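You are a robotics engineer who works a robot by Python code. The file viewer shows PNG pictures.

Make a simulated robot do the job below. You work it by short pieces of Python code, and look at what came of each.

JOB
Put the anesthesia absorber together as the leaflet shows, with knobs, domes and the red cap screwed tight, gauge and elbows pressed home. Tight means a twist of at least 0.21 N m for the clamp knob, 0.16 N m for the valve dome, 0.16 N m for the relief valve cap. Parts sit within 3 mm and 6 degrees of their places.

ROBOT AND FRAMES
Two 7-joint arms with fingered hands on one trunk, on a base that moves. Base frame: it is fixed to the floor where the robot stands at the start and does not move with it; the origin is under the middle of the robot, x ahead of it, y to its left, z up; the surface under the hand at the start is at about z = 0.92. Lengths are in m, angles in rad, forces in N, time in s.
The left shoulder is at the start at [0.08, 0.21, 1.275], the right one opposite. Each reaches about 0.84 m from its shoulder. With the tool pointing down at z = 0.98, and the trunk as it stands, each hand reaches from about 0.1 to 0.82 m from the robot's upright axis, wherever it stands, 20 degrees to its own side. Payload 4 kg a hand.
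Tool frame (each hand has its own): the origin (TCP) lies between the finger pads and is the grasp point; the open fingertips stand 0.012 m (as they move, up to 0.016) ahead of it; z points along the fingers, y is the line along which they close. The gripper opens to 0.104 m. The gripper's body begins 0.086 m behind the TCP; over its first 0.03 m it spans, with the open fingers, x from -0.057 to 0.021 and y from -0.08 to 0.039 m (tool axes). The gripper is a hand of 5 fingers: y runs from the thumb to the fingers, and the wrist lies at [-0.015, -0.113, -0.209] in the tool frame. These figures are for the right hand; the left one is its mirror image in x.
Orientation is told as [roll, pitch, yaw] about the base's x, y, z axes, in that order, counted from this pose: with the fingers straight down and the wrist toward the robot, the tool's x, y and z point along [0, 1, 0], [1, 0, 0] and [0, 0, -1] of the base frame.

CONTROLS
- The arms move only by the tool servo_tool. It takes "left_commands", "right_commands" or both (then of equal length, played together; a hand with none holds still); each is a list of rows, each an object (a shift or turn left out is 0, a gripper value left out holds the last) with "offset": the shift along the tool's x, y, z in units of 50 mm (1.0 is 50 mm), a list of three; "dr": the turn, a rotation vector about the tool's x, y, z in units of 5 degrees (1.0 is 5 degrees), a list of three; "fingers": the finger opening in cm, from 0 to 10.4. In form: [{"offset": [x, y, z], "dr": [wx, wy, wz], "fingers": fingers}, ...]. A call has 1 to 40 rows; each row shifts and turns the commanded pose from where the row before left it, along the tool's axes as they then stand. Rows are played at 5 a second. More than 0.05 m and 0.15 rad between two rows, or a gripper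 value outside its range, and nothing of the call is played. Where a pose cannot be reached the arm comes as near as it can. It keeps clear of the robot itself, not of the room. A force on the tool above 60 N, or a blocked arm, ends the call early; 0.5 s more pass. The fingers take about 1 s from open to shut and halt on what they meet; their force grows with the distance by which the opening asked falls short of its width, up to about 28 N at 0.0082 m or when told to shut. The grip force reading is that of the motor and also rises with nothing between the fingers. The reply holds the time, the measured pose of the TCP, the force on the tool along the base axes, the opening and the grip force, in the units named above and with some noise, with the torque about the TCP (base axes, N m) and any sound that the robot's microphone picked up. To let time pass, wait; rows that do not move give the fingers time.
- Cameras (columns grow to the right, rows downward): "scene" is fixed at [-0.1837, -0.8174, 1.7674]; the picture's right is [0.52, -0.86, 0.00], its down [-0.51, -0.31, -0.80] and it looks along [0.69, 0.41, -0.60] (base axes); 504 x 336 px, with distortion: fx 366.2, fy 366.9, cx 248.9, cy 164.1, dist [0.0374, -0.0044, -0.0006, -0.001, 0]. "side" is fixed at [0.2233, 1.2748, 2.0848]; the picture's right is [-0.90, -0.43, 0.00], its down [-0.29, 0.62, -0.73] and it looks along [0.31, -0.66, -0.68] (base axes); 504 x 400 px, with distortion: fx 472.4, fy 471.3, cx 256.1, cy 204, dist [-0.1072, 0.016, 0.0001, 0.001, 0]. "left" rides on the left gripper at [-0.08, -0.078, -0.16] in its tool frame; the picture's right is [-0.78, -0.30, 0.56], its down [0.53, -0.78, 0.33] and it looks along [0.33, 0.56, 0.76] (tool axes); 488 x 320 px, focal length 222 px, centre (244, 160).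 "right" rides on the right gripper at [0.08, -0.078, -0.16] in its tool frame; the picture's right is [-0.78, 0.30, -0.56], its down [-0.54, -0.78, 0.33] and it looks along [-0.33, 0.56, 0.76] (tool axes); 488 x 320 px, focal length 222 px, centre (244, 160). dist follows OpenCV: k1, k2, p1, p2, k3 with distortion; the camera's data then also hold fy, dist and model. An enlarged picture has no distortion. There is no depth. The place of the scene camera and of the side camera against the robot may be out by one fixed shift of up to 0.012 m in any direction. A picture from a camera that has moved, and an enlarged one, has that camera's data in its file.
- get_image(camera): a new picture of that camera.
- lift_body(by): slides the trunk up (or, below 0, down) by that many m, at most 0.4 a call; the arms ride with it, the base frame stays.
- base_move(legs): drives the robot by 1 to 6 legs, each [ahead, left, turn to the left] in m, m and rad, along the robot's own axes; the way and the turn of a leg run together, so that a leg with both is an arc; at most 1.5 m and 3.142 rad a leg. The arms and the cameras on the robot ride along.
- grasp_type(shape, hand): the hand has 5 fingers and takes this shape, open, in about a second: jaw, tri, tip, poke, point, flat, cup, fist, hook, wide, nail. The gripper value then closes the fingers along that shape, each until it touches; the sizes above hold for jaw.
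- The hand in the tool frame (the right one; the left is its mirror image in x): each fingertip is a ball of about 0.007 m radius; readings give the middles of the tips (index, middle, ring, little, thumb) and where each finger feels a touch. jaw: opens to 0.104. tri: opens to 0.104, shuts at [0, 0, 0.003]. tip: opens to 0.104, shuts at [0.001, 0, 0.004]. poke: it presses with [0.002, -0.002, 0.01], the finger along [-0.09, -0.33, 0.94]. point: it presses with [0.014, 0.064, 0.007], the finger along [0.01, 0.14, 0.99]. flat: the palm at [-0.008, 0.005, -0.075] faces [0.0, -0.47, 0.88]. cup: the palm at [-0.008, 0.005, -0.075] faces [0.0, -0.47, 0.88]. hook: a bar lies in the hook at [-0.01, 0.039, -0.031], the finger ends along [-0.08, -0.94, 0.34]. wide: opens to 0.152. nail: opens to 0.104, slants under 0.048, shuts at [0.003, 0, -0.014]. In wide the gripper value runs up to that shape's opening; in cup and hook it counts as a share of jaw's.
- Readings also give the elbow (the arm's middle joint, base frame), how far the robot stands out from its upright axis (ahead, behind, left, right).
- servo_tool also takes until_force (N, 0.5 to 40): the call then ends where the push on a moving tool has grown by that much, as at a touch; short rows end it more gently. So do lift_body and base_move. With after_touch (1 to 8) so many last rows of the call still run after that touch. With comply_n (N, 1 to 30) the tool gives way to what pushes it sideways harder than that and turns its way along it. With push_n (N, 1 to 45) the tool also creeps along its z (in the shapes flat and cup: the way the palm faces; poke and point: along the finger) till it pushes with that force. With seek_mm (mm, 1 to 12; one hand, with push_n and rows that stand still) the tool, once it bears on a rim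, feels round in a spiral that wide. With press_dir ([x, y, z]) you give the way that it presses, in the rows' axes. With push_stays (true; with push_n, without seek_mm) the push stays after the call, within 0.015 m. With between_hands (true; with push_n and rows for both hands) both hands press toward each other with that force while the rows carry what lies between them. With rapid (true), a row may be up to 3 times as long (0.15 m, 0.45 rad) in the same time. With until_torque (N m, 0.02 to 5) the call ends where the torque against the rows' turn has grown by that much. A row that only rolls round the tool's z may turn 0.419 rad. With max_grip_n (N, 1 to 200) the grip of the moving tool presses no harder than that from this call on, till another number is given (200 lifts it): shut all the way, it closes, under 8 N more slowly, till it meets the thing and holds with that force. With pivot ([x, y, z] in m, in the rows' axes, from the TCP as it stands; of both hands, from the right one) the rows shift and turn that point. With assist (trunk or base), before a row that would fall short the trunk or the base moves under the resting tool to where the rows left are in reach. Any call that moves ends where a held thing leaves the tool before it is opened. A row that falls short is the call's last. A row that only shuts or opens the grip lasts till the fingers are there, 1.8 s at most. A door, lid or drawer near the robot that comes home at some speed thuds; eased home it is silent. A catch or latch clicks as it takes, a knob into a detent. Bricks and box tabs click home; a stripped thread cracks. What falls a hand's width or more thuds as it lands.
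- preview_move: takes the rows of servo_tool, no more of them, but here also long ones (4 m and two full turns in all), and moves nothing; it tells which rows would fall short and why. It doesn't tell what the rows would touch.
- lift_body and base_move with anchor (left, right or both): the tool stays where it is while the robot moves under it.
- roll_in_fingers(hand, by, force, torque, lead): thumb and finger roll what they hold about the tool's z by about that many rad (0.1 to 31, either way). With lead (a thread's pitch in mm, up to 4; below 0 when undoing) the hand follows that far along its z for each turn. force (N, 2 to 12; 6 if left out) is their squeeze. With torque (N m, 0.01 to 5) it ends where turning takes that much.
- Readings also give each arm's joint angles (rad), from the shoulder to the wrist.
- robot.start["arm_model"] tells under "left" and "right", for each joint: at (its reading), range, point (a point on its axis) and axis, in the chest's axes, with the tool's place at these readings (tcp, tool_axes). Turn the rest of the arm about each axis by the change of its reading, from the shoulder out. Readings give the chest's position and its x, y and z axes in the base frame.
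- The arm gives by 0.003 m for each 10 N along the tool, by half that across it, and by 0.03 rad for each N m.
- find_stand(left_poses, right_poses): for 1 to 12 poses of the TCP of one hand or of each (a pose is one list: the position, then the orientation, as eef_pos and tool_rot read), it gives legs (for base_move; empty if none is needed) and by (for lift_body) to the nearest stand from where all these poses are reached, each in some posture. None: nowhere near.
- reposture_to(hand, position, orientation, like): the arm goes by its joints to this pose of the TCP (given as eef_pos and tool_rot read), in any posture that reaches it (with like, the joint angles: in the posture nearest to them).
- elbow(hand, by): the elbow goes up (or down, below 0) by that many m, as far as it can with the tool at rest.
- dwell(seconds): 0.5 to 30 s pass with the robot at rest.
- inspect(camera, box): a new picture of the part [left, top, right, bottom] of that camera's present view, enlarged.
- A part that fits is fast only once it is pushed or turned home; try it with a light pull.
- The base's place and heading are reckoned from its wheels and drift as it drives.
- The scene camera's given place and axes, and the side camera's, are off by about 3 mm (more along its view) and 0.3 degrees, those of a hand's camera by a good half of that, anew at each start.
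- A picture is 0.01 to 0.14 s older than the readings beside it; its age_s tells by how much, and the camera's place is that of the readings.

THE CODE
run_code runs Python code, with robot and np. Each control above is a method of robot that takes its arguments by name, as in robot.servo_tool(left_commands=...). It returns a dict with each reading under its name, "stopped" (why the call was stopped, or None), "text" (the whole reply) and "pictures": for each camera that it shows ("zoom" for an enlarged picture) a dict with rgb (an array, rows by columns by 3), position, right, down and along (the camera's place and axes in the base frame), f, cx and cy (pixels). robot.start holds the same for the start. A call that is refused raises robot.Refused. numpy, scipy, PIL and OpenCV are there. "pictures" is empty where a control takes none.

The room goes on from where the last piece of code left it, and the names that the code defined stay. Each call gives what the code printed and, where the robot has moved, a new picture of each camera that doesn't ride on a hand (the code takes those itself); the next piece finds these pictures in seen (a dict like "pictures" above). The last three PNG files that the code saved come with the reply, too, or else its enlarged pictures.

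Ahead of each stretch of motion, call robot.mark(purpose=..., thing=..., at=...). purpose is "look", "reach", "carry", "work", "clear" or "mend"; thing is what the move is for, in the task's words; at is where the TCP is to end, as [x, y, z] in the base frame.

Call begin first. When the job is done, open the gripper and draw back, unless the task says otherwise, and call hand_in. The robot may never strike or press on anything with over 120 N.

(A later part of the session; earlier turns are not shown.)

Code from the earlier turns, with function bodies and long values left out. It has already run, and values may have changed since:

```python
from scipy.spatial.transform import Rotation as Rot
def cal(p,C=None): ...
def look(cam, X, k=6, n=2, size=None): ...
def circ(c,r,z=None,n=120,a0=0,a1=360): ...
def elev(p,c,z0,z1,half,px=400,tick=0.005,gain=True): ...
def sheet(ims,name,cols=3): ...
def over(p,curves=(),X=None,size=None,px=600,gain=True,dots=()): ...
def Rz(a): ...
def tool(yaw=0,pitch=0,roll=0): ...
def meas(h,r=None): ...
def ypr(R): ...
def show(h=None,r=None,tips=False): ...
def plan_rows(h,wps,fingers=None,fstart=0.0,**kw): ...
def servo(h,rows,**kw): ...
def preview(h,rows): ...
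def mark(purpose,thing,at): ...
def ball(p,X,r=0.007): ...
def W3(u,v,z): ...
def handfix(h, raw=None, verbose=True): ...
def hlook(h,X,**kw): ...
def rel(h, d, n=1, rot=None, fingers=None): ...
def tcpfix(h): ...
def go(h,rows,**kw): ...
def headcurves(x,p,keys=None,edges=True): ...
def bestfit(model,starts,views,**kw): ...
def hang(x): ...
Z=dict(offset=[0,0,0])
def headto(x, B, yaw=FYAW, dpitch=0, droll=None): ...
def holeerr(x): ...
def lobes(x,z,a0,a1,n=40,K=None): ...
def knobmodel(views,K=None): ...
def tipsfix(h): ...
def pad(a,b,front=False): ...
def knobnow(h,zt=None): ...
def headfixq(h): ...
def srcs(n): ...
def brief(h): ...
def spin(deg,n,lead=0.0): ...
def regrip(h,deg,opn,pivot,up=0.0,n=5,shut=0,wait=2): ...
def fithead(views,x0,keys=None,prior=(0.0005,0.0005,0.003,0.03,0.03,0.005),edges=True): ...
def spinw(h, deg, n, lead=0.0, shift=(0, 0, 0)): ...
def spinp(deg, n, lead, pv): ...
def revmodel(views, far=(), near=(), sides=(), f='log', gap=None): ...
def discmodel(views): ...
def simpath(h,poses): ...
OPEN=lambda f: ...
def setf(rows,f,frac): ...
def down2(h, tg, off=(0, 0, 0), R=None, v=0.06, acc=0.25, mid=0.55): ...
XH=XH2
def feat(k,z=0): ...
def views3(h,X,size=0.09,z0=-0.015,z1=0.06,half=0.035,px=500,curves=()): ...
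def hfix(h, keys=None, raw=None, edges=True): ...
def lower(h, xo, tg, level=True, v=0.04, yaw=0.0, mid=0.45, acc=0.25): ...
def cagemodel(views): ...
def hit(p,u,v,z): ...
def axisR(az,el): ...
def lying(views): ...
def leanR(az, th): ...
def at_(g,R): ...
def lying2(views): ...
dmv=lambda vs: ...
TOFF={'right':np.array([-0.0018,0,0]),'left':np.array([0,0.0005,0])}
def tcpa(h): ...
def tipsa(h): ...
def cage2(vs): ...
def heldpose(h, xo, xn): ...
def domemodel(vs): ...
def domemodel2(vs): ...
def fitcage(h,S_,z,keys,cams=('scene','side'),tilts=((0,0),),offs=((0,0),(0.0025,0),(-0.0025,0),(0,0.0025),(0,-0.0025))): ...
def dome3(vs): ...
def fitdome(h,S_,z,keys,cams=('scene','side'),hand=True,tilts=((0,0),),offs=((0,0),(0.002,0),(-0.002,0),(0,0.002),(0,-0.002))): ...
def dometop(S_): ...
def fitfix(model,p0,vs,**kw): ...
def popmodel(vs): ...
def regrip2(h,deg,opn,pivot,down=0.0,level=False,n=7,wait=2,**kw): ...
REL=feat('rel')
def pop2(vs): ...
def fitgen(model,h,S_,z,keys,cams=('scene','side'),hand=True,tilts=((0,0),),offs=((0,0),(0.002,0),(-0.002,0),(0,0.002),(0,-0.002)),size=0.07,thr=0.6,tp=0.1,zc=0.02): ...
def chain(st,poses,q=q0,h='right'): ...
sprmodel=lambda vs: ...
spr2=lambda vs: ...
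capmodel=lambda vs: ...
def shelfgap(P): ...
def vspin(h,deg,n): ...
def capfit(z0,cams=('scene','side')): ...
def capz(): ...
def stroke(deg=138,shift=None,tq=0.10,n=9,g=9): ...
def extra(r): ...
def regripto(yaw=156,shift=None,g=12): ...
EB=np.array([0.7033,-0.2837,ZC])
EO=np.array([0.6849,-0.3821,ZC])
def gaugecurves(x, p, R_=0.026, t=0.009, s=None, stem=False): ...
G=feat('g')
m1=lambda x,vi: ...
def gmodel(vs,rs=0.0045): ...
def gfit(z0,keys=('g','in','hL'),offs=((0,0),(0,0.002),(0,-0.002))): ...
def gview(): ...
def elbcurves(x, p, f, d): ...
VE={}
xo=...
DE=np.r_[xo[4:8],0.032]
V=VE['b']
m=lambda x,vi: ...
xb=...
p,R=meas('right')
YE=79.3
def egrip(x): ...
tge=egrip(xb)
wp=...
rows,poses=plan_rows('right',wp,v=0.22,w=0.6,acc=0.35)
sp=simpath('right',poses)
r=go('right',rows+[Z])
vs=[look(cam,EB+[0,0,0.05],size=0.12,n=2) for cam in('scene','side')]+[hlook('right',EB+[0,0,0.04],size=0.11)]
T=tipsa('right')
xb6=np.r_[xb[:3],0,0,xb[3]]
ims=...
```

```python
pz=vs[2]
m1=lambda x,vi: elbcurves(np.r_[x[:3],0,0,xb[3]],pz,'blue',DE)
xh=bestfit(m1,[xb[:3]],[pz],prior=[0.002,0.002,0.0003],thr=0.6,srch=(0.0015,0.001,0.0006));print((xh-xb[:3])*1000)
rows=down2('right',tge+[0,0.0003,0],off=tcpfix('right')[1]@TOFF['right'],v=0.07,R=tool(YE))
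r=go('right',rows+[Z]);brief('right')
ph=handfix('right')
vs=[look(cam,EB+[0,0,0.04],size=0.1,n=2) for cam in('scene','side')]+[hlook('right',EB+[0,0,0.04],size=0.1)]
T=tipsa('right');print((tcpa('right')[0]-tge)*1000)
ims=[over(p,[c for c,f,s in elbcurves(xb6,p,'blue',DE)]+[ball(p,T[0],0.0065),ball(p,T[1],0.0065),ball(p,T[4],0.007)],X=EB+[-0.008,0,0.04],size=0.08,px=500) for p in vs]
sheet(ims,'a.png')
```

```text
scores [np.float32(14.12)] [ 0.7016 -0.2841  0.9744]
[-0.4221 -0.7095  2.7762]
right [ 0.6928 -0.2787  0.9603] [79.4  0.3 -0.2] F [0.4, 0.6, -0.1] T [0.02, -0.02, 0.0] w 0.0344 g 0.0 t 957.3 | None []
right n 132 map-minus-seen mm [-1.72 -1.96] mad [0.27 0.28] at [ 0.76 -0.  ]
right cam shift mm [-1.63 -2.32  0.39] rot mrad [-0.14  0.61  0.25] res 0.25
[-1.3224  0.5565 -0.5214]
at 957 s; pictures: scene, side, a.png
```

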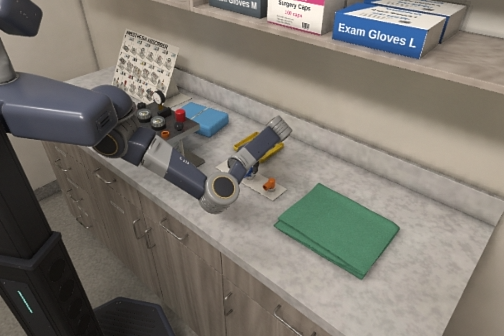

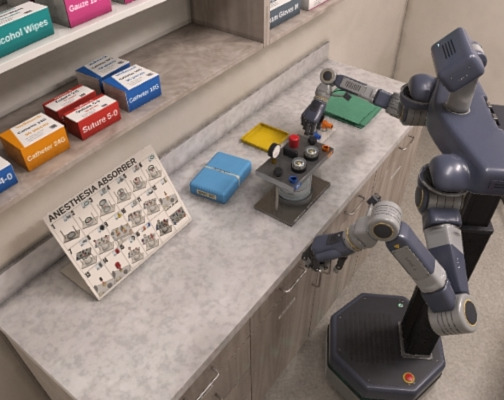

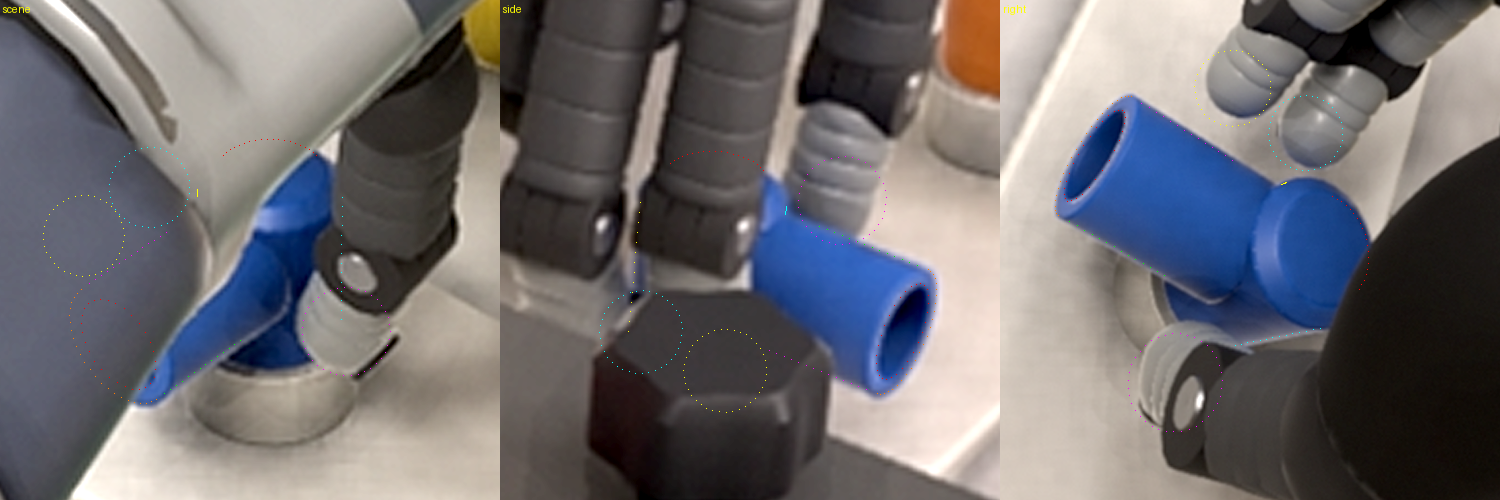

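```python
r=servo('right',[OPEN(0),Z],max_grip_n=13);show('right',tips=True)
pa=hlook('right',EB+[0,0,0.04],size=0.1)
IN=feat('in');OUT=feat('out')
mark('carry','blue elbow',IN+[0,0,0.035])
r=servo('right',rel('right',[0,0,0.024],6),until_force=8);show('right',tips=True)
vs=[look(cam,EB+[0,0,0.05],size=0.1,n=2) for cam in('scene','side')]+[hlook('right',EB+[0,0,0.06],size=0.1)]
sheet([over(pa,[c for c,f,s in elbcurves(xb6,pa,'blue',DE)],X=EB+[-0.008,0,0.04],size=0.08,px=450)]+[over(p,[c for c,f,s in elbcurves(xb6+[0,0,0.024,0,0,0],p,'blue',DE)],X=EB+[-0.008,0,0.055],size=0.09,px=450) for p in vs],'a.png',cols=4)
```

```text
right p [ 0.6929 -0.2787  0.9605] ypr [79.41  0.29 -0.23] F [0.2, -0.5, -0.2] T [-0.03, -0.02, -0.03] w 0.0176 g 13.1 elb [ 0.388 -0.373  1.127] q [ 1.52  1.08 -1.22  1.19  1.63 -1.61 -1.46]
   tips [[8.7, 12.6, 4.2], [-9.1, 15.8, 4.4], [-25.0, -7.0, -57.7], [-35.0, -8.5, -63.4], [0.6, -17.1, 3.0]]
t 958.8 chest z 1.2735 ['left_mean force: [0.0, -0.03, -0.04]', 'right_mean force: [-0.23, 0.2, 0.14]', 'right_touch: [[0.0079, 0.0077, 0.0039], [-0.0075, 0.0107, 0.0028], -, -, [-0.0002, -0.0119, 0.0032]]', "right joints allow a turn about the tool's z of: [2.793, -1.745]"]
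right p [ 0.6933 -0.2784  0.9848] ypr [79.47  0.11 -0.4 ] F [-0.5, 0.3, 0.1] T [-0.03, 0.01, 0.0] w 0.0169 g 12.6 elb [ 0.39  -0.377  1.138] q [ 1.52  1.12 -1.19  1.22  1.65 -1.65 -1.42]
   tips [[7.6, 13.3, 4.4], [-9.2, 15.2, 3.1], [-24.8, -3.7, -65.7], [-37.0, -6.0, -69.7], [0.6, -17.1, 3.0]]
t 960.3 chest z 1.2735 ['right_touch: [[0.0089, 0.008, 0.0041], [-0.0081, 0.0103, 0.0029], -, -, [0.0008, -0.0111, 0.0031]]', "right joints allow a turn about the tool's z of: [2.618, -1.745]"]
at 960 s; pictures: scene, side, a.png
```

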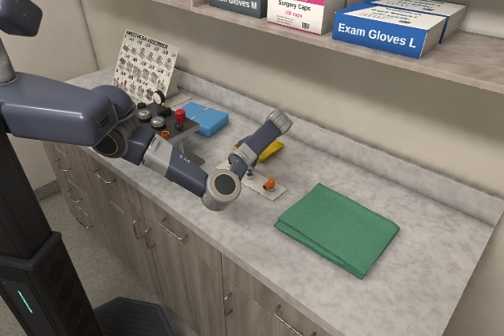

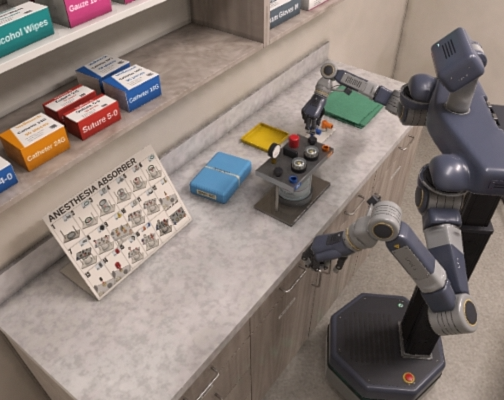

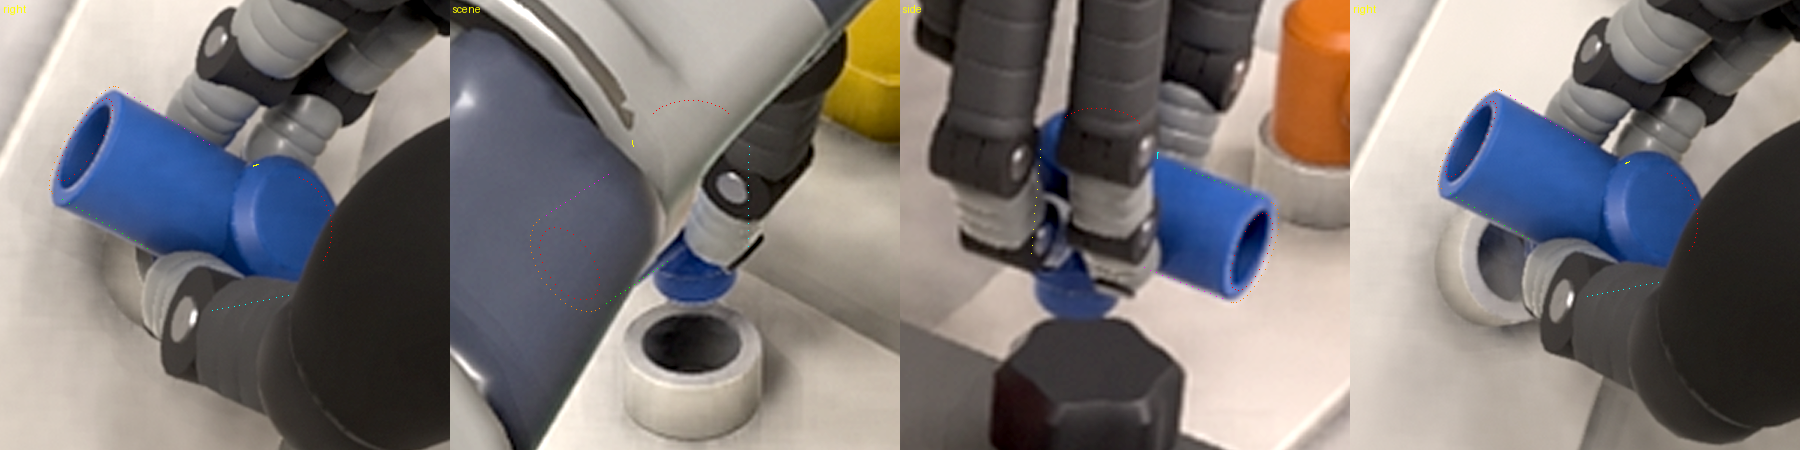

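```python
p,R=meas('right')
hv=np.r_[IN[:2],1.143]+Rz(-10.83)@[-0.009,0.0015,0]
Re=tool(79.2)
wp=[(p+[-0.004,0.002,0.06],Re),([0.63,-0.17,1.16],Re),([0.585,0.0,1.183],Re),(hv+[-0.005,-0.03,0.034],Re),(hv,Re)]
rows,poses=plan_rows('right',wp,v=0.2,acc=0.35)
sp=simpath('right',poses);print(len(rows),preview('right',rows))
def segd(a,b,X):
    t=np.clip((X-a)@(b-a)/((b-a)@(b-a)),0,1);return np.linalg.norm(a+t*(b-a)-X)
OBS={'corner':W3(0.545,0.06,1.093),'knobR':np.array([0.6252,-0.0427,1.116]),'VR':np.array([0.6016,0.0313,1.134]),'cap':REL+[0,0,0.04],'out':OUT+[0,0,0.012],'gauge':G+[0,0,0.075]}
for (p_,R_),(ok,q,P) in zip(poses,sp):
    print(ok,np.round(p_,3),np.round(q,2),'elb',np.round(P[3],3),{k:round(min(segd(P[1],P[3],X),segd(P[3],P[5],X)),3) for k,X in OBS.items() if min(segd(P[1],P[3],X),segd(P[3],P[5],X))<0.16})
```

```text
19 every row is in reach
True [ 0.693 -0.278  0.993] [ 1.51  1.13 -1.18  1.21  1.66 -1.66 -1.4 ] elb [ 0.392 -0.378  1.139] {}
True [ 0.692 -0.278  1.016] [ 1.51  1.17 -1.16  1.23  1.69 -1.69 -1.36] elb [ 0.395 -0.382  1.149] {}
True [ 0.688 -0.276  1.051] [ 1.51  1.22 -1.12  1.26  1.73 -1.74 -1.3 ] elb [ 0.397 -0.388  1.163] {}
True [ 0.678 -0.261  1.086] [ 1.52  1.27 -1.08  1.35  1.78 -1.77 -1.19] elb [ 0.397 -0.392  1.175] {}
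True [ 0.664 -0.238  1.115] [ 1.53  1.3  -1.05  1.45  1.83 -1.78 -1.07] elb [ 0.396 -0.395  1.183] {}
True [ 0.649 -0.211  1.139] [ 1.52  1.32 -1.01  1.56  1.87 -1.78 -0.94] elb [ 0.397 -0.397  1.189] {}
True [ 0.634 -0.179  1.157] [ 1.51  1.34 -0.99  1.67  1.91 -1.76 -0.81] elb [ 0.402 -0.397  1.196] {}
True [ 0.62  -0.143  1.167] [ 1.48  1.36 -0.98  1.77  1.93 -1.71 -0.68] elb [ 0.412 -0.395  1.201] {}
True [ 0.606 -0.107  1.174] [ 1.43  1.39 -0.98  1.86  1.94 -1.66 -0.55] elb [ 0.425 -0.392  1.208] {}
True [ 0.595 -0.069  1.179] [ 1.36  1.42 -0.98  1.93  1.94 -1.6  -0.42] elb [ 0.444 -0.385  1.218] {}
True [ 0.587 -0.03   1.182] [ 1.27  1.46 -1.    1.97  1.91 -1.53 -0.29] elb [ 0.469 -0.373  1.231] {}
True [0.585 0.009 1.183] [ 1.16  1.51 -1.03  1.98  1.87 -1.46 -0.18] elb [ 0.497 -0.355  1.246] {}
True [0.587 0.049 1.183] [ 1.03  1.56 -1.07  1.95  1.81 -1.39 -0.08] elb [ 0.525 -0.33   1.26 ] {}
True [0.589 0.088 1.181] [ 0.9   1.6  -1.12  1.91  1.76 -1.34 -0.  ] elb [ 0.55  -0.301  1.273] {}
True [0.593 0.126 1.179] [ 0.78  1.63 -1.17  1.84  1.71 -1.3   0.06] elb [ 0.569 -0.27   1.283] {}
True [0.596 0.155 1.175] [ 0.68  1.64 -1.21  1.79  1.67 -1.26  0.09] elb [ 0.582 -0.244  1.288] {}
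True [0.599 0.17  1.159] [ 0.64  1.62 -1.26  1.77  1.62 -1.23  0.1 ] elb [ 0.587 -0.233  1.283] {}
True [0.6   0.177 1.148] [ 0.62  1.6  -1.29  1.76  1.59 -1.2   0.11] elb [ 0.589 -0.227  1.278] {}
True [0.601 0.18  1.143] [ 0.61  1.59 -1.3   1.76  1.58 -1.19  0.11] elb [ 0.59  -0.225  1.276] {}
at 960 s; pictures: scene, side
```

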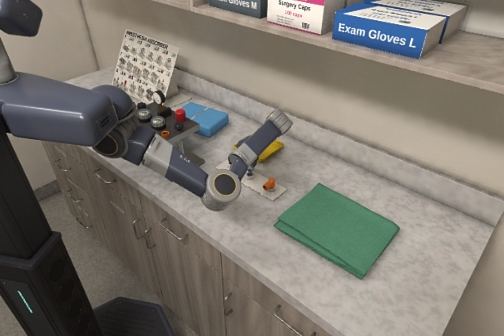

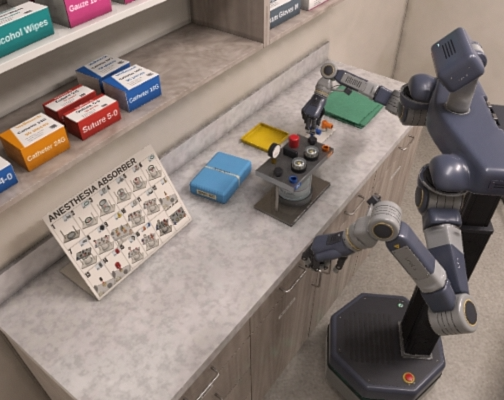

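```python
r=go('right',rows+[Z]);show('right',tips=True)
V,ims=views3('right',IN+[0,0,0.01],size=0.12,z0=-0.025,z1=0.065,half=0.05)
sheet(ims,'a.png')
```

```text
right p [0.5999 0.1794 1.144 ] ypr [79.53 -0.11  0.06] F [0.2, 0.4, -0.6] T [0.0, -0.01, 0.0] w 0.0169 g 13.0 elb [ 0.589 -0.228  1.276] q [ 0.62  1.6  -1.29  1.77  1.59 -1.19  0.11]
   tips [[7.6, 13.3, 4.4], [-9.2, 15.2, 3.1], [-24.8, -3.7, -65.7], [-37.0, -6.0, -69.7], [0.6, -17.1, 3.0]]
t 965.1 chest z 1.2722 ['right_touch: [[0.0085, 0.008, 0.0042], [-0.0077, 0.0112, 0.0037], -, -, [0.0001, -0.0124, 0.0027]]', "right joints allow a turn about the tool's z of: [2.443, -2.269]"]
at 965 s; pictures: scene, side, a.png
```

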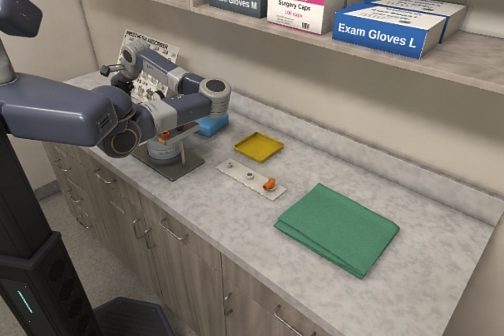

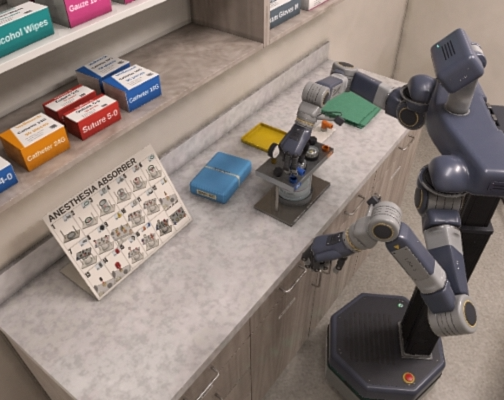

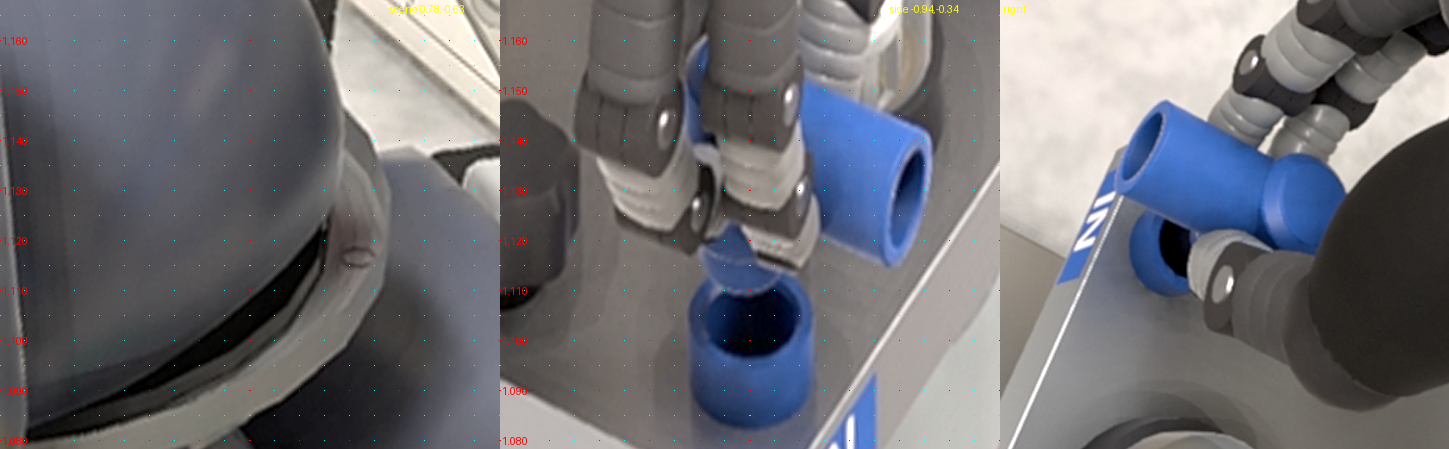

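```python
def emodel(vs,f,rs=0.0078,hs=0.0405,body=False):
    # x: spigot tip xyz, tilt rx, ry, yaw
    def m(x,vi):
        Rm=Rot.from_rotvec([x[3],x[4],0]).as_matrix();top=np.asarray(x[:3])+Rm@[0,0,hs]
        c=elbcurves(np.r_[top,x[3:6]],vs[vi],f,DE)
        out=c[3:]+([c[0]] if vs[vi].get('cam')=='right' else [])
        if vs[vi].get('cam')!='right': out+=revmodel(vs,near=[(rs,0)],f='log')(x[:5],vi)
        return out
    return m
# spigot size from the pictures taken at the rack
m0=lambda x,vi: emodel(vs,'blue',x[6],x[7])(np.r_[x[:3]-[0,0,x[7]],x[3:6]],vi)
xs_=bestfit(m0,[np.r_[xb[:3]+[0,0,0.024],0,0,xb[3],0.008,h_] for h_ in(0.039,0.041,0.043)],vs,prior=[0.001,0.001,0.001,0.01,0.01,0.03,0.001,0.003],thr=0.6,srch=(0.0015,0.001,0.0006));print(xs_)
sheet([over(p,[c for c,f,s in m0(xs_,i)],X=EB+[-0.008,0,0.05],size=0.075,px=500) for i,p in enumerate(vs)],'b.png')
RS,HS=xs_[6],xs_[7]
def efit(S_,f,z0,keys,offs=((0,0),(0.002,0),(0.001,0.002),(0.001,-0.002),(-0.002,0)),cams=('side',)):
    V=[look(c,S_+[-0.01,0,z0+0.012],size=0.09,n=4) for c in cams];hfix('right',list(keys));V.append(hlook('right',S_+[-0.01,0,z0+0.015],size=0.1,n=3))
    cm=emodel(V,f,RS,HS)
    x=bestfit(cm,[np.r_[S_+[i,j,z0+k],0,0,np.radians(-10.8)] for i,j in offs for k in(-0.001,0.001)],V,prior=[0.002,0.002,0.003,0.02,0.02,0.04],thr=0.6,srch=(0.0015,0.001,0.0006))
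    print('tip-seat mm',(x[:3]-S_)*1000,'tilt',np.degrees(x[3:5]),'yaw',np.degrees(x[5]))
    sheet([over(p,[c for c,f_,s in cm(x,i)]+[cu for cu,f_,s in headcurves(XH,p,keys=list(keys),edges=p.get('cam')=='right')],X=S_+[-0.012,0,z0+0.01],size=0.085,px=650) for i,p in enumerate(V)],'a.png');return x,V
x,V=efit(IN,'blue',0.021,('in',))
```

```text
scores [np.float32(10.54), np.float32(9.81), np.float32(9.63)] [ 0.7038 -0.283   0.9978 -0.0153 -0.0617 -0.1413  0.0082  0.0413]
[ 0.7038 -0.283   0.9978 -0.0153 -0.0617 -0.1413  0.0082  0.0413]
right head fix mm [-2.47  1.49 -2.65] mrad [-0.27 -7.45  0.23]
scores [np.float32(12.91), np.float32(12.91), np.float32(12.89), np.float32(12.88), np.float32(12.84), np.float32(12.04), np.float32(11.07), np.float32(7.5), np.float32(7.07), np.float32(5.76)] [ 0.6108  0.1773  1.1155  0.0192 -0.0337 -0.1341]
tip-seat mm [ 1.7225  0.6922 22.3848] tilt [ 1.0994 -1.9312] yaw -7.680530395800504
at 965 s; pictures: b.png, a.png
```

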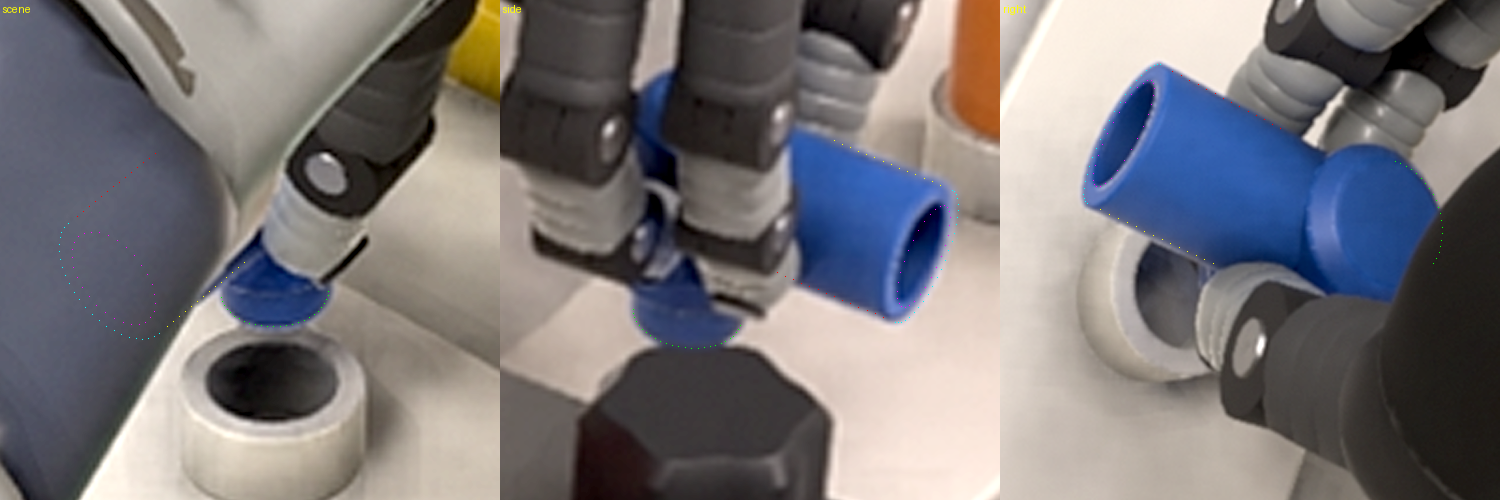

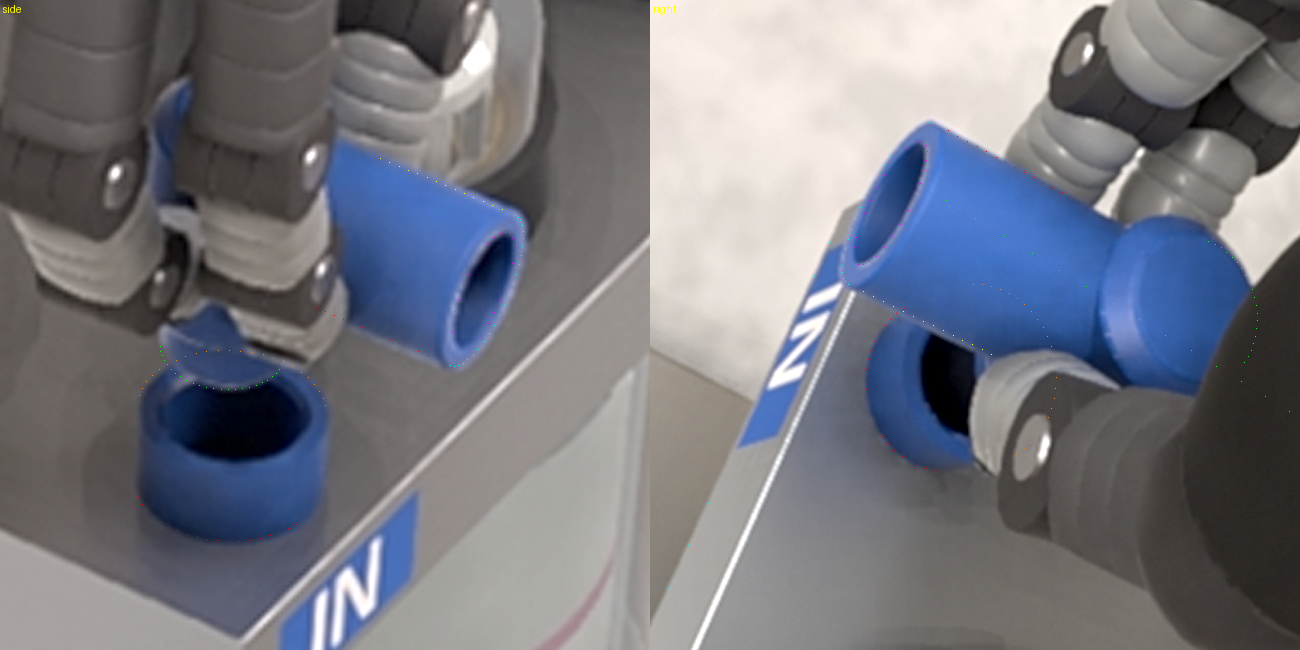

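```python
xo5=x[:5].copy();xo5[3]=np.radians(0.5);xo5[4]=np.radians(-2.3)
rows=lower('right',xo5,IN+[0,0,0.0137],level=True,v=0.03,yaw=-2.9)
r=go('right',rows+[Z,Z]);brief('right')
x,V=efit(IN,'blue',0.0137,('in',),offs=((0,0),(0.001,0),(0,0.001),(0,-0.001),(-0.001,0)))
```

```text
right [0.5986 0.1789 1.1344] [76.5  0.9  2.1] F [-0.3, 0.5, 0.3] T [0.0, 0.04, -0.04] w 0.0169 g 13.3 t 966.6 | None []
right head fix mm [-2.16  0.83 -3.81] mrad [  0.25 -14.18   1.16]
scores [np.float32(13.31), np.float32(13.28), np.float32(13.27), np.float32(13.27), np.float32(13.26), np.float32(13.26), np.float32(13.26), np.float32(13.25), np.float32(13.19), np.float32(11.41)] [ 0.6086  0.1753  1.1063 -0.0117  0.0081 -0.1902]
tip-seat mm [-0.4586 -1.3576 13.1631] tilt [-0.6677  0.466 ] yaw -10.8983811000966
at 967 s; pictures: scene, side, a.png
```

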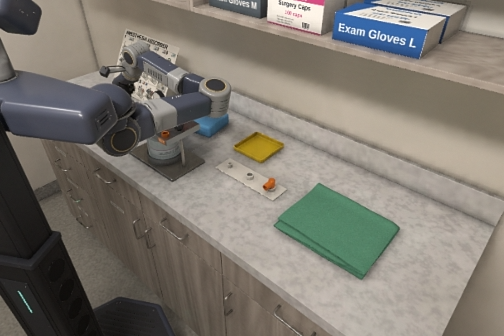

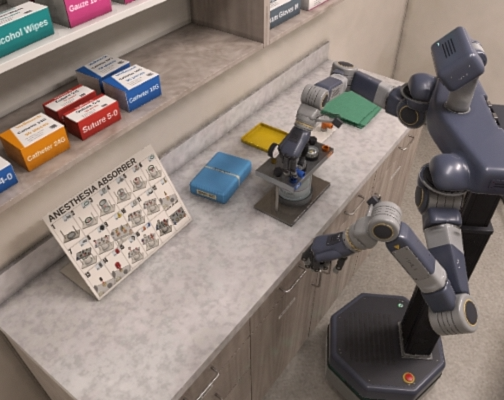

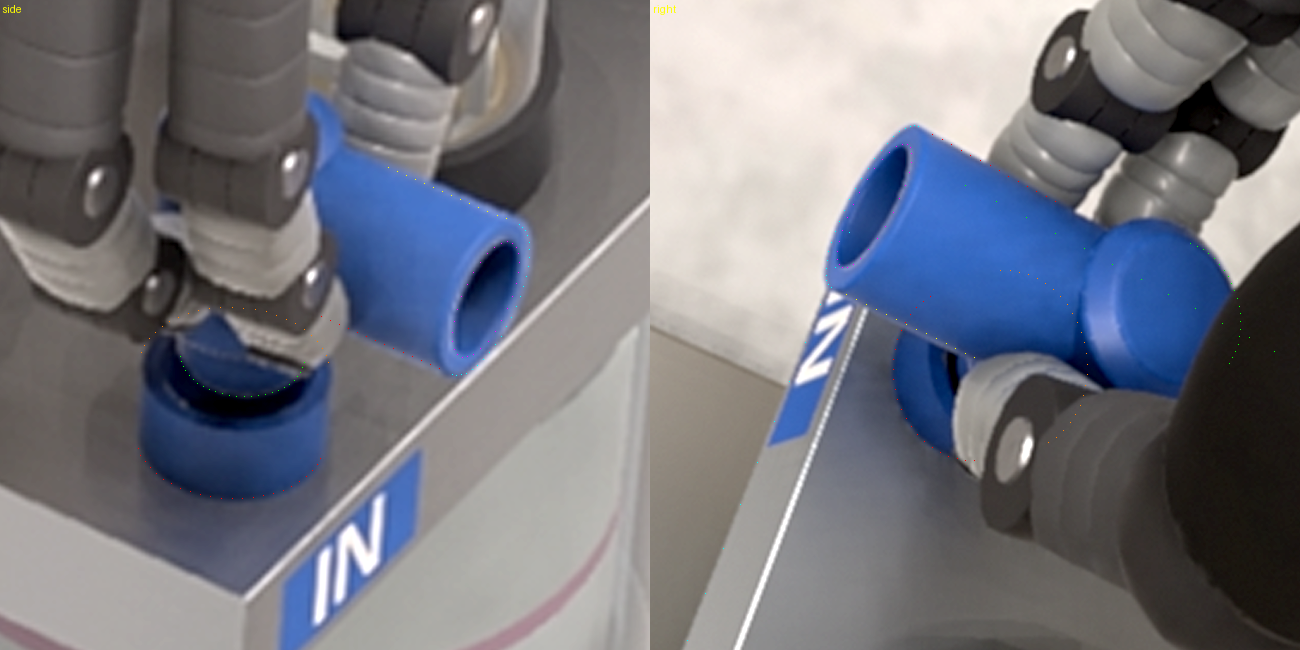

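```python
z0=meas('right')[0][2]
rows=rel('right',[0.0003,0.0009,-0.0003],1)+[Z]+rel('right',[0,0,-0.013],7)
r=servo('right',rows,until_force=6.0);brief('right');print(extra(r),(z0-meas('right')[0][2])*1000)
def eview(S_):
    V=[look(c,S_+[-0.008,0,0.02],size=0.09,n=3) for c in('scene','side')]
    ph=look('right',S_+[-0.01,0,0.02],size=0.09)
    sheet([elev(p,S_,S_[2]-0.01,S_[2]+0.06,0.04,px=500) for p in V]+[over(ph,[],X=S_+[-0.012,0,0.02],size=0.08,px=440)],'a.png')
eview(IN)
```

```text
right [0.5993 0.179  1.1238] [76.5  0.8  2.1] F [-1.0, 0.0, 3.6] T [-0.02, -0.04, 0.03] w 0.0171 g 12.7 t 968.9 | None ['heard: snap']
['heard: snap'] 10.600000000000165
at 969 s; pictures: scene, side, a.png
```

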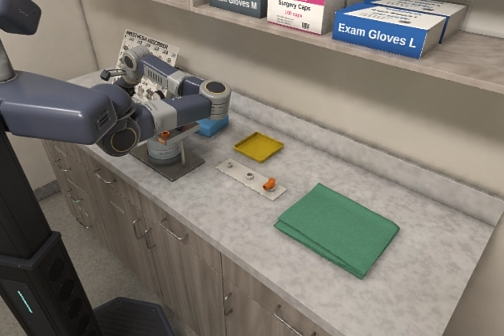

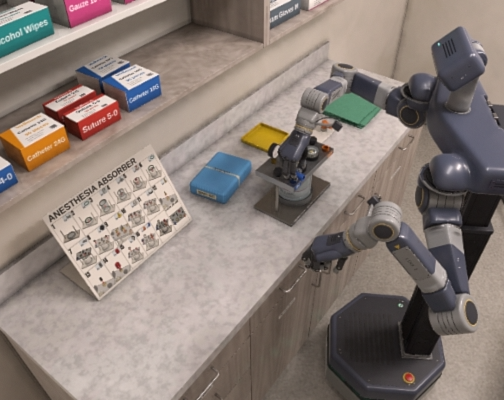

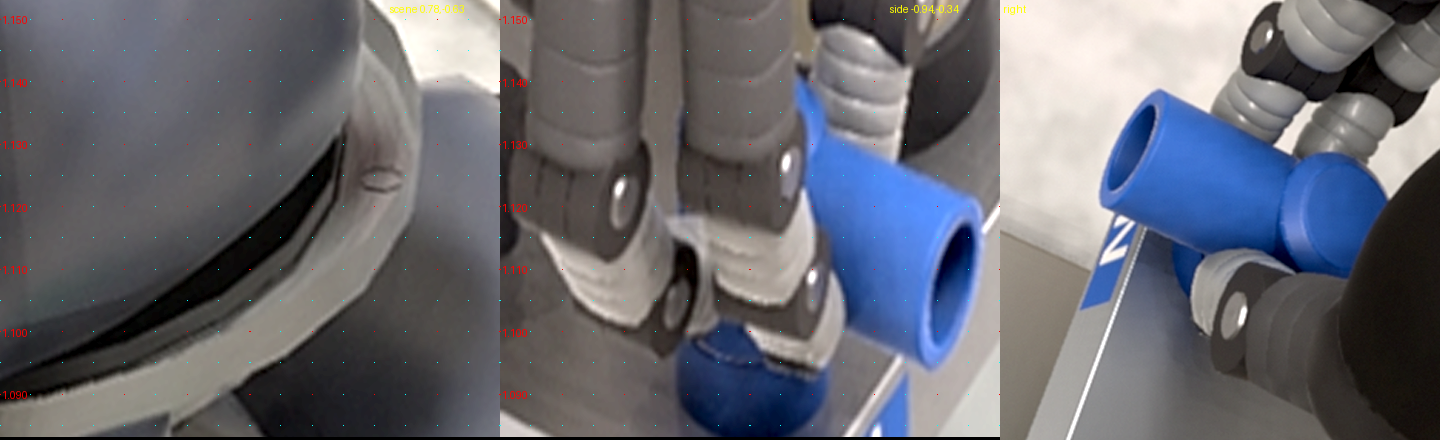

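```python
mark('work','blue elbow',IN+[0,0,0.031])
r=servo('right',rel('right',[0,0,-0.0025],2)+[Z,Z]);brief('right');print(extra(r),r.get('right_mean force'))
pa=look('side',IN+[-0.02,0,0.025],size=0.06,n=3)
r=servo('right',rel('right',[0,0,0.0068],4)+[Z,Z]);brief('right');print(extra(r),r.get('right_mean force'))
pb=look('side',IN+[-0.02,0,0.025],size=0.06,n=3)
sheet([elev(p,IN+[-0.02,0,0],IN[2]-0.005,IN[2]+0.05,0.035,px=600) for p in(pa,pb)],'a.png')
```

```text
right [0.5991 0.18   1.1222] [76.4  0.6  2.1] F [-0.4, -1.3, 7.9] T [-0.01, 0.01, -0.01] w 0.0177 g 12.8 t 969.8 | None []
[] [-0.54, -1.07, 7.07]
right [0.6001 0.1795 1.124 ] [76.5  1.1  2.1] F [-1.8, -0.5, -6.5] T [0.0, 0.0, 0.02] w 0.0165 g 13.3 t 971.1 | None []
[] [-1.57, -0.67, -5.33]
at 971 s; pictures: scene, side, a.png
```

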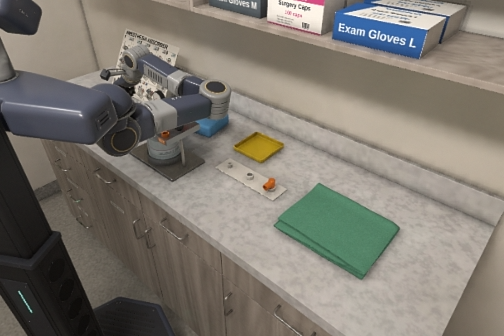

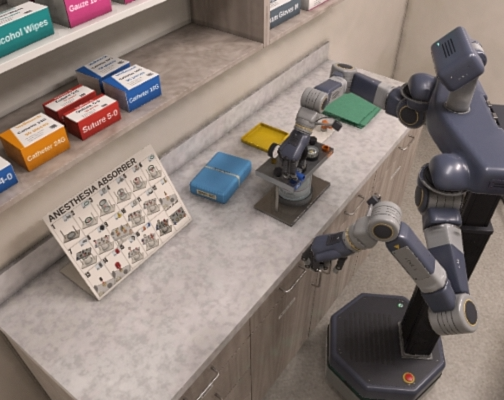

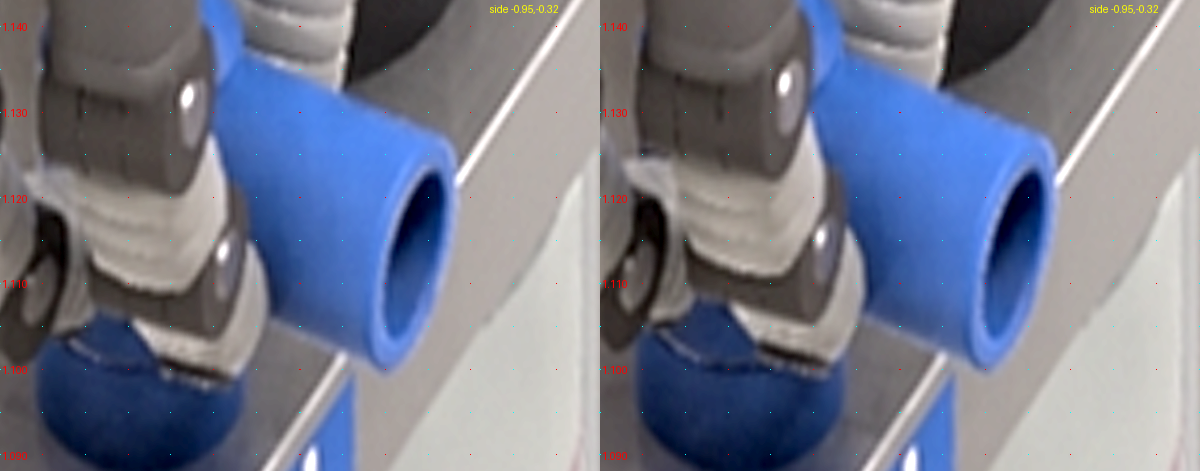

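```python
mark('clear','blue elbow',[0.6,0.179,1.165])
r=servo('right',[OPEN(3.2),Z]);brief('right')
p,R=meas('right')
tge=egrip(xo)
wp=[(p+[0,0,0.03],R),([0.592,0.11,1.172],tool(78)),([0.60,-0.06,1.168],tool(79)),(tge+[-0.008,0.04,0.10],tool(YE)),(tge+[0,0,0.032],tool(YE))]
rows,poses=plan_rows('right',wp,v=0.22,w=0.6,acc=0.35)
for (p_,R_) in poses: print(np.round(p_,3),end='; ')
mark('reach','orange elbow',tge)
r=go('right',rows+[Z]);show('right',tips=True)
ph=handfix('right')
vs=[look(cam,EO+[0,0,0.05],size=0.12,n=2) for cam in('scene','side')]+[hlook('right',EO+[0,0,0.04],size=0.11)]
T=tipsa('right');print(tcpa('right')[0]-tge)
xo6=np.r_[xo[:3],0,0,xo[3]]
ims=[over(p,[c for c,f,s in elbcurves(xo6,p,'yellow',DE)]+[ball(p,T[0],0.0065),ball(p,T[1],0.0065),ball(p,T[4],0.007)],X=EO+[-0.008,0,0.055],size=0.10,px=500) for p in vs]
sheet(ims,'a.png')
eview2=[look(c,IN+[-0.008,0,0.02],size=0.09,n=3) for c in('scene','side')]
sheet([elev(p,IN,IN[2]-0.01,IN[2]+0.06,0.04,px=500) for p in eview2],'b.png')
```

```text
right [0.6002 0.1793 1.1242] [76.5  1.   2.1] F [-0.4, -0.1, 0.0] T [0.02, 0.01, 0.02] w 0.0322 g 0.0 t 973.3 | None ['heard: pop']
[0.6   0.179 1.132]; [0.6   0.179 1.153]; [0.596 0.151 1.168]; [0.592 0.11  1.172]; [0.593 0.068 1.172]; [0.594 0.026 1.171]; [ 0.597 -0.016  1.17 ]; [ 0.6   -0.057  1.168]; [ 0.605 -0.099  1.164]; [ 0.613 -0.139  1.157]; [ 0.622 -0.179  1.146]; [ 0.633 -0.217  1.132]; [ 0.644 -0.254  1.116]; [ 0.654 -0.29   1.097]; [ 0.664 -0.324  1.075]; [ 0.67  -0.35   1.051]; [ 0.673 -0.364  1.028]; [ 0.674 -0.373  1.01 ]; [ 0.675 -0.378  0.998]; [ 0.676 -0.38   0.993]; right p [ 0.674  -0.3782  0.9924] ypr [79.01 -0.17  0.23] F [-0.4, -0.3, 0.1] T [-0.04, 0.0, 0.01] w 0.0322 g 0.1 elb [ 0.383 -0.392  1.168] q [ 1.55  1.22 -1.17  0.92  1.69 -1.77 -1.69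]
   tips [[9.5, 23.9, 3.6], [-8.1, 22.8, 3.4], [-25.1, -6.9, -55.0], [-37.2, -7.7, -61.8], [0.1, -23.9, 3.3]]
t 978.3 chest z 1.2763 ["right joints allow a turn about the tool's z of: [2.967, -1.396]"]
right n 187 map-minus-seen mm [-0.56 -0.35] mad [0.38 0.36] at [ 0.73 -0.1 ]
right cam shift mm [-1.54 -0.86 -0.13] rot mrad [ 0.61 -1.17 -1.26] res 0.25
[-0.0012  0.0009  0.0311]
at 978 s; pictures: scene, side, a.png, b.png
```

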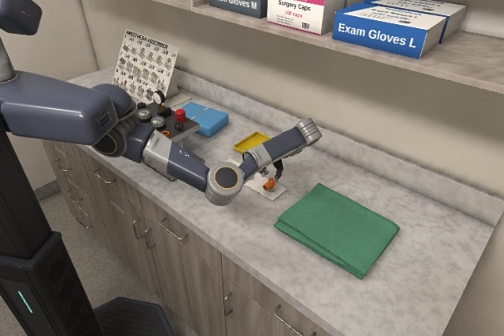

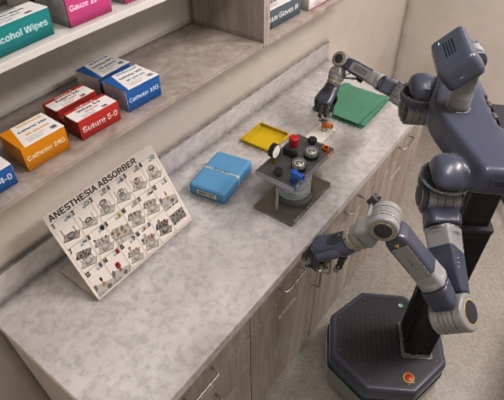

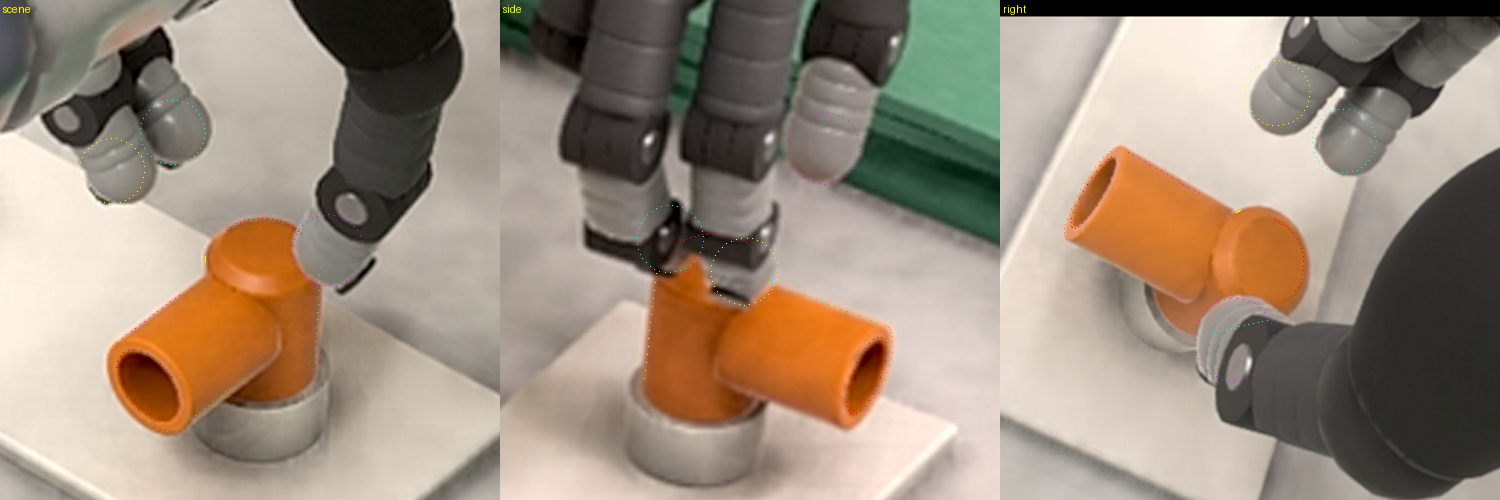

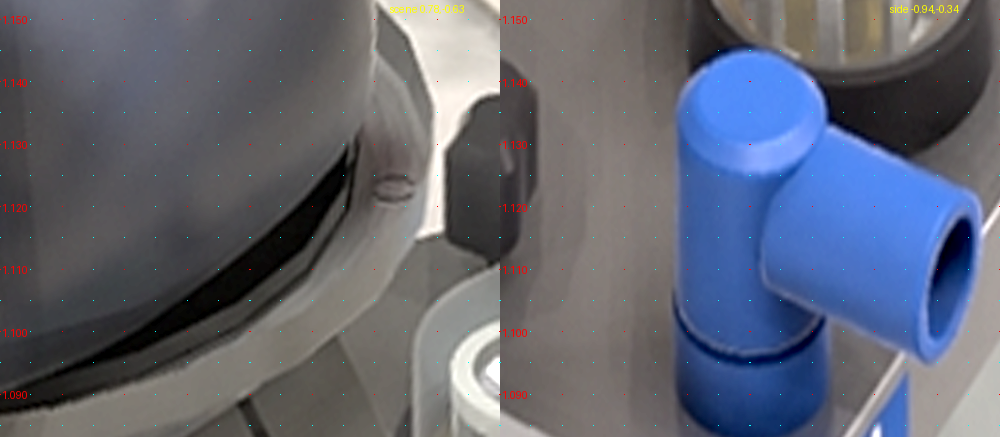

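```python
rows=down2('right',tge+[0,0.0,0.0003],off=tcpfix('right')[1]@TOFF['right'],v=0.07,R=tool(YE))
r=go('right',rows+[Z]);brief('right')
ph=handfix('right')
vs=[look(cam,EO+[0,0,0.04],size=0.1,n=2) for cam in('scene','side')]+[hlook('right',EO+[0,0,0.04],size=0.1)]
T=tipsa('right');print((tcpa('right')[0]-tge)*1000)
ims=[over(p,[c for c,f,s in elbcurves(xo6,p,'yellow',DE)]+[ball(p,T[0],0.0065),ball(p,T[1],0.0065),ball(p,T[4],0.007)],X=EO+[-0.008,0,0.04],size=0.08,px=500) for p in vs]
sheet(ims,'a.png')
```

```text
right [ 0.6752 -0.3804  0.9612] [79.5 -0.1  0.4] F [0.2, -0.4, -1.1] T [-0.04, -0.01, -0.01] w 0.0322 g 0.0 t 979.5 | None []
right n 178 map-minus-seen mm [-3.11 -3.56] mad [0.45 0.46] at [ 0.75 -0.09]
right cam shift mm [-2.01 -2.41 -0.39] rot mrad [-0.82 -0.03  1.06] res 0.21
[-0.7324 -2.8035 -0.5989]
at 980 s; pictures: scene, side, a.png
```

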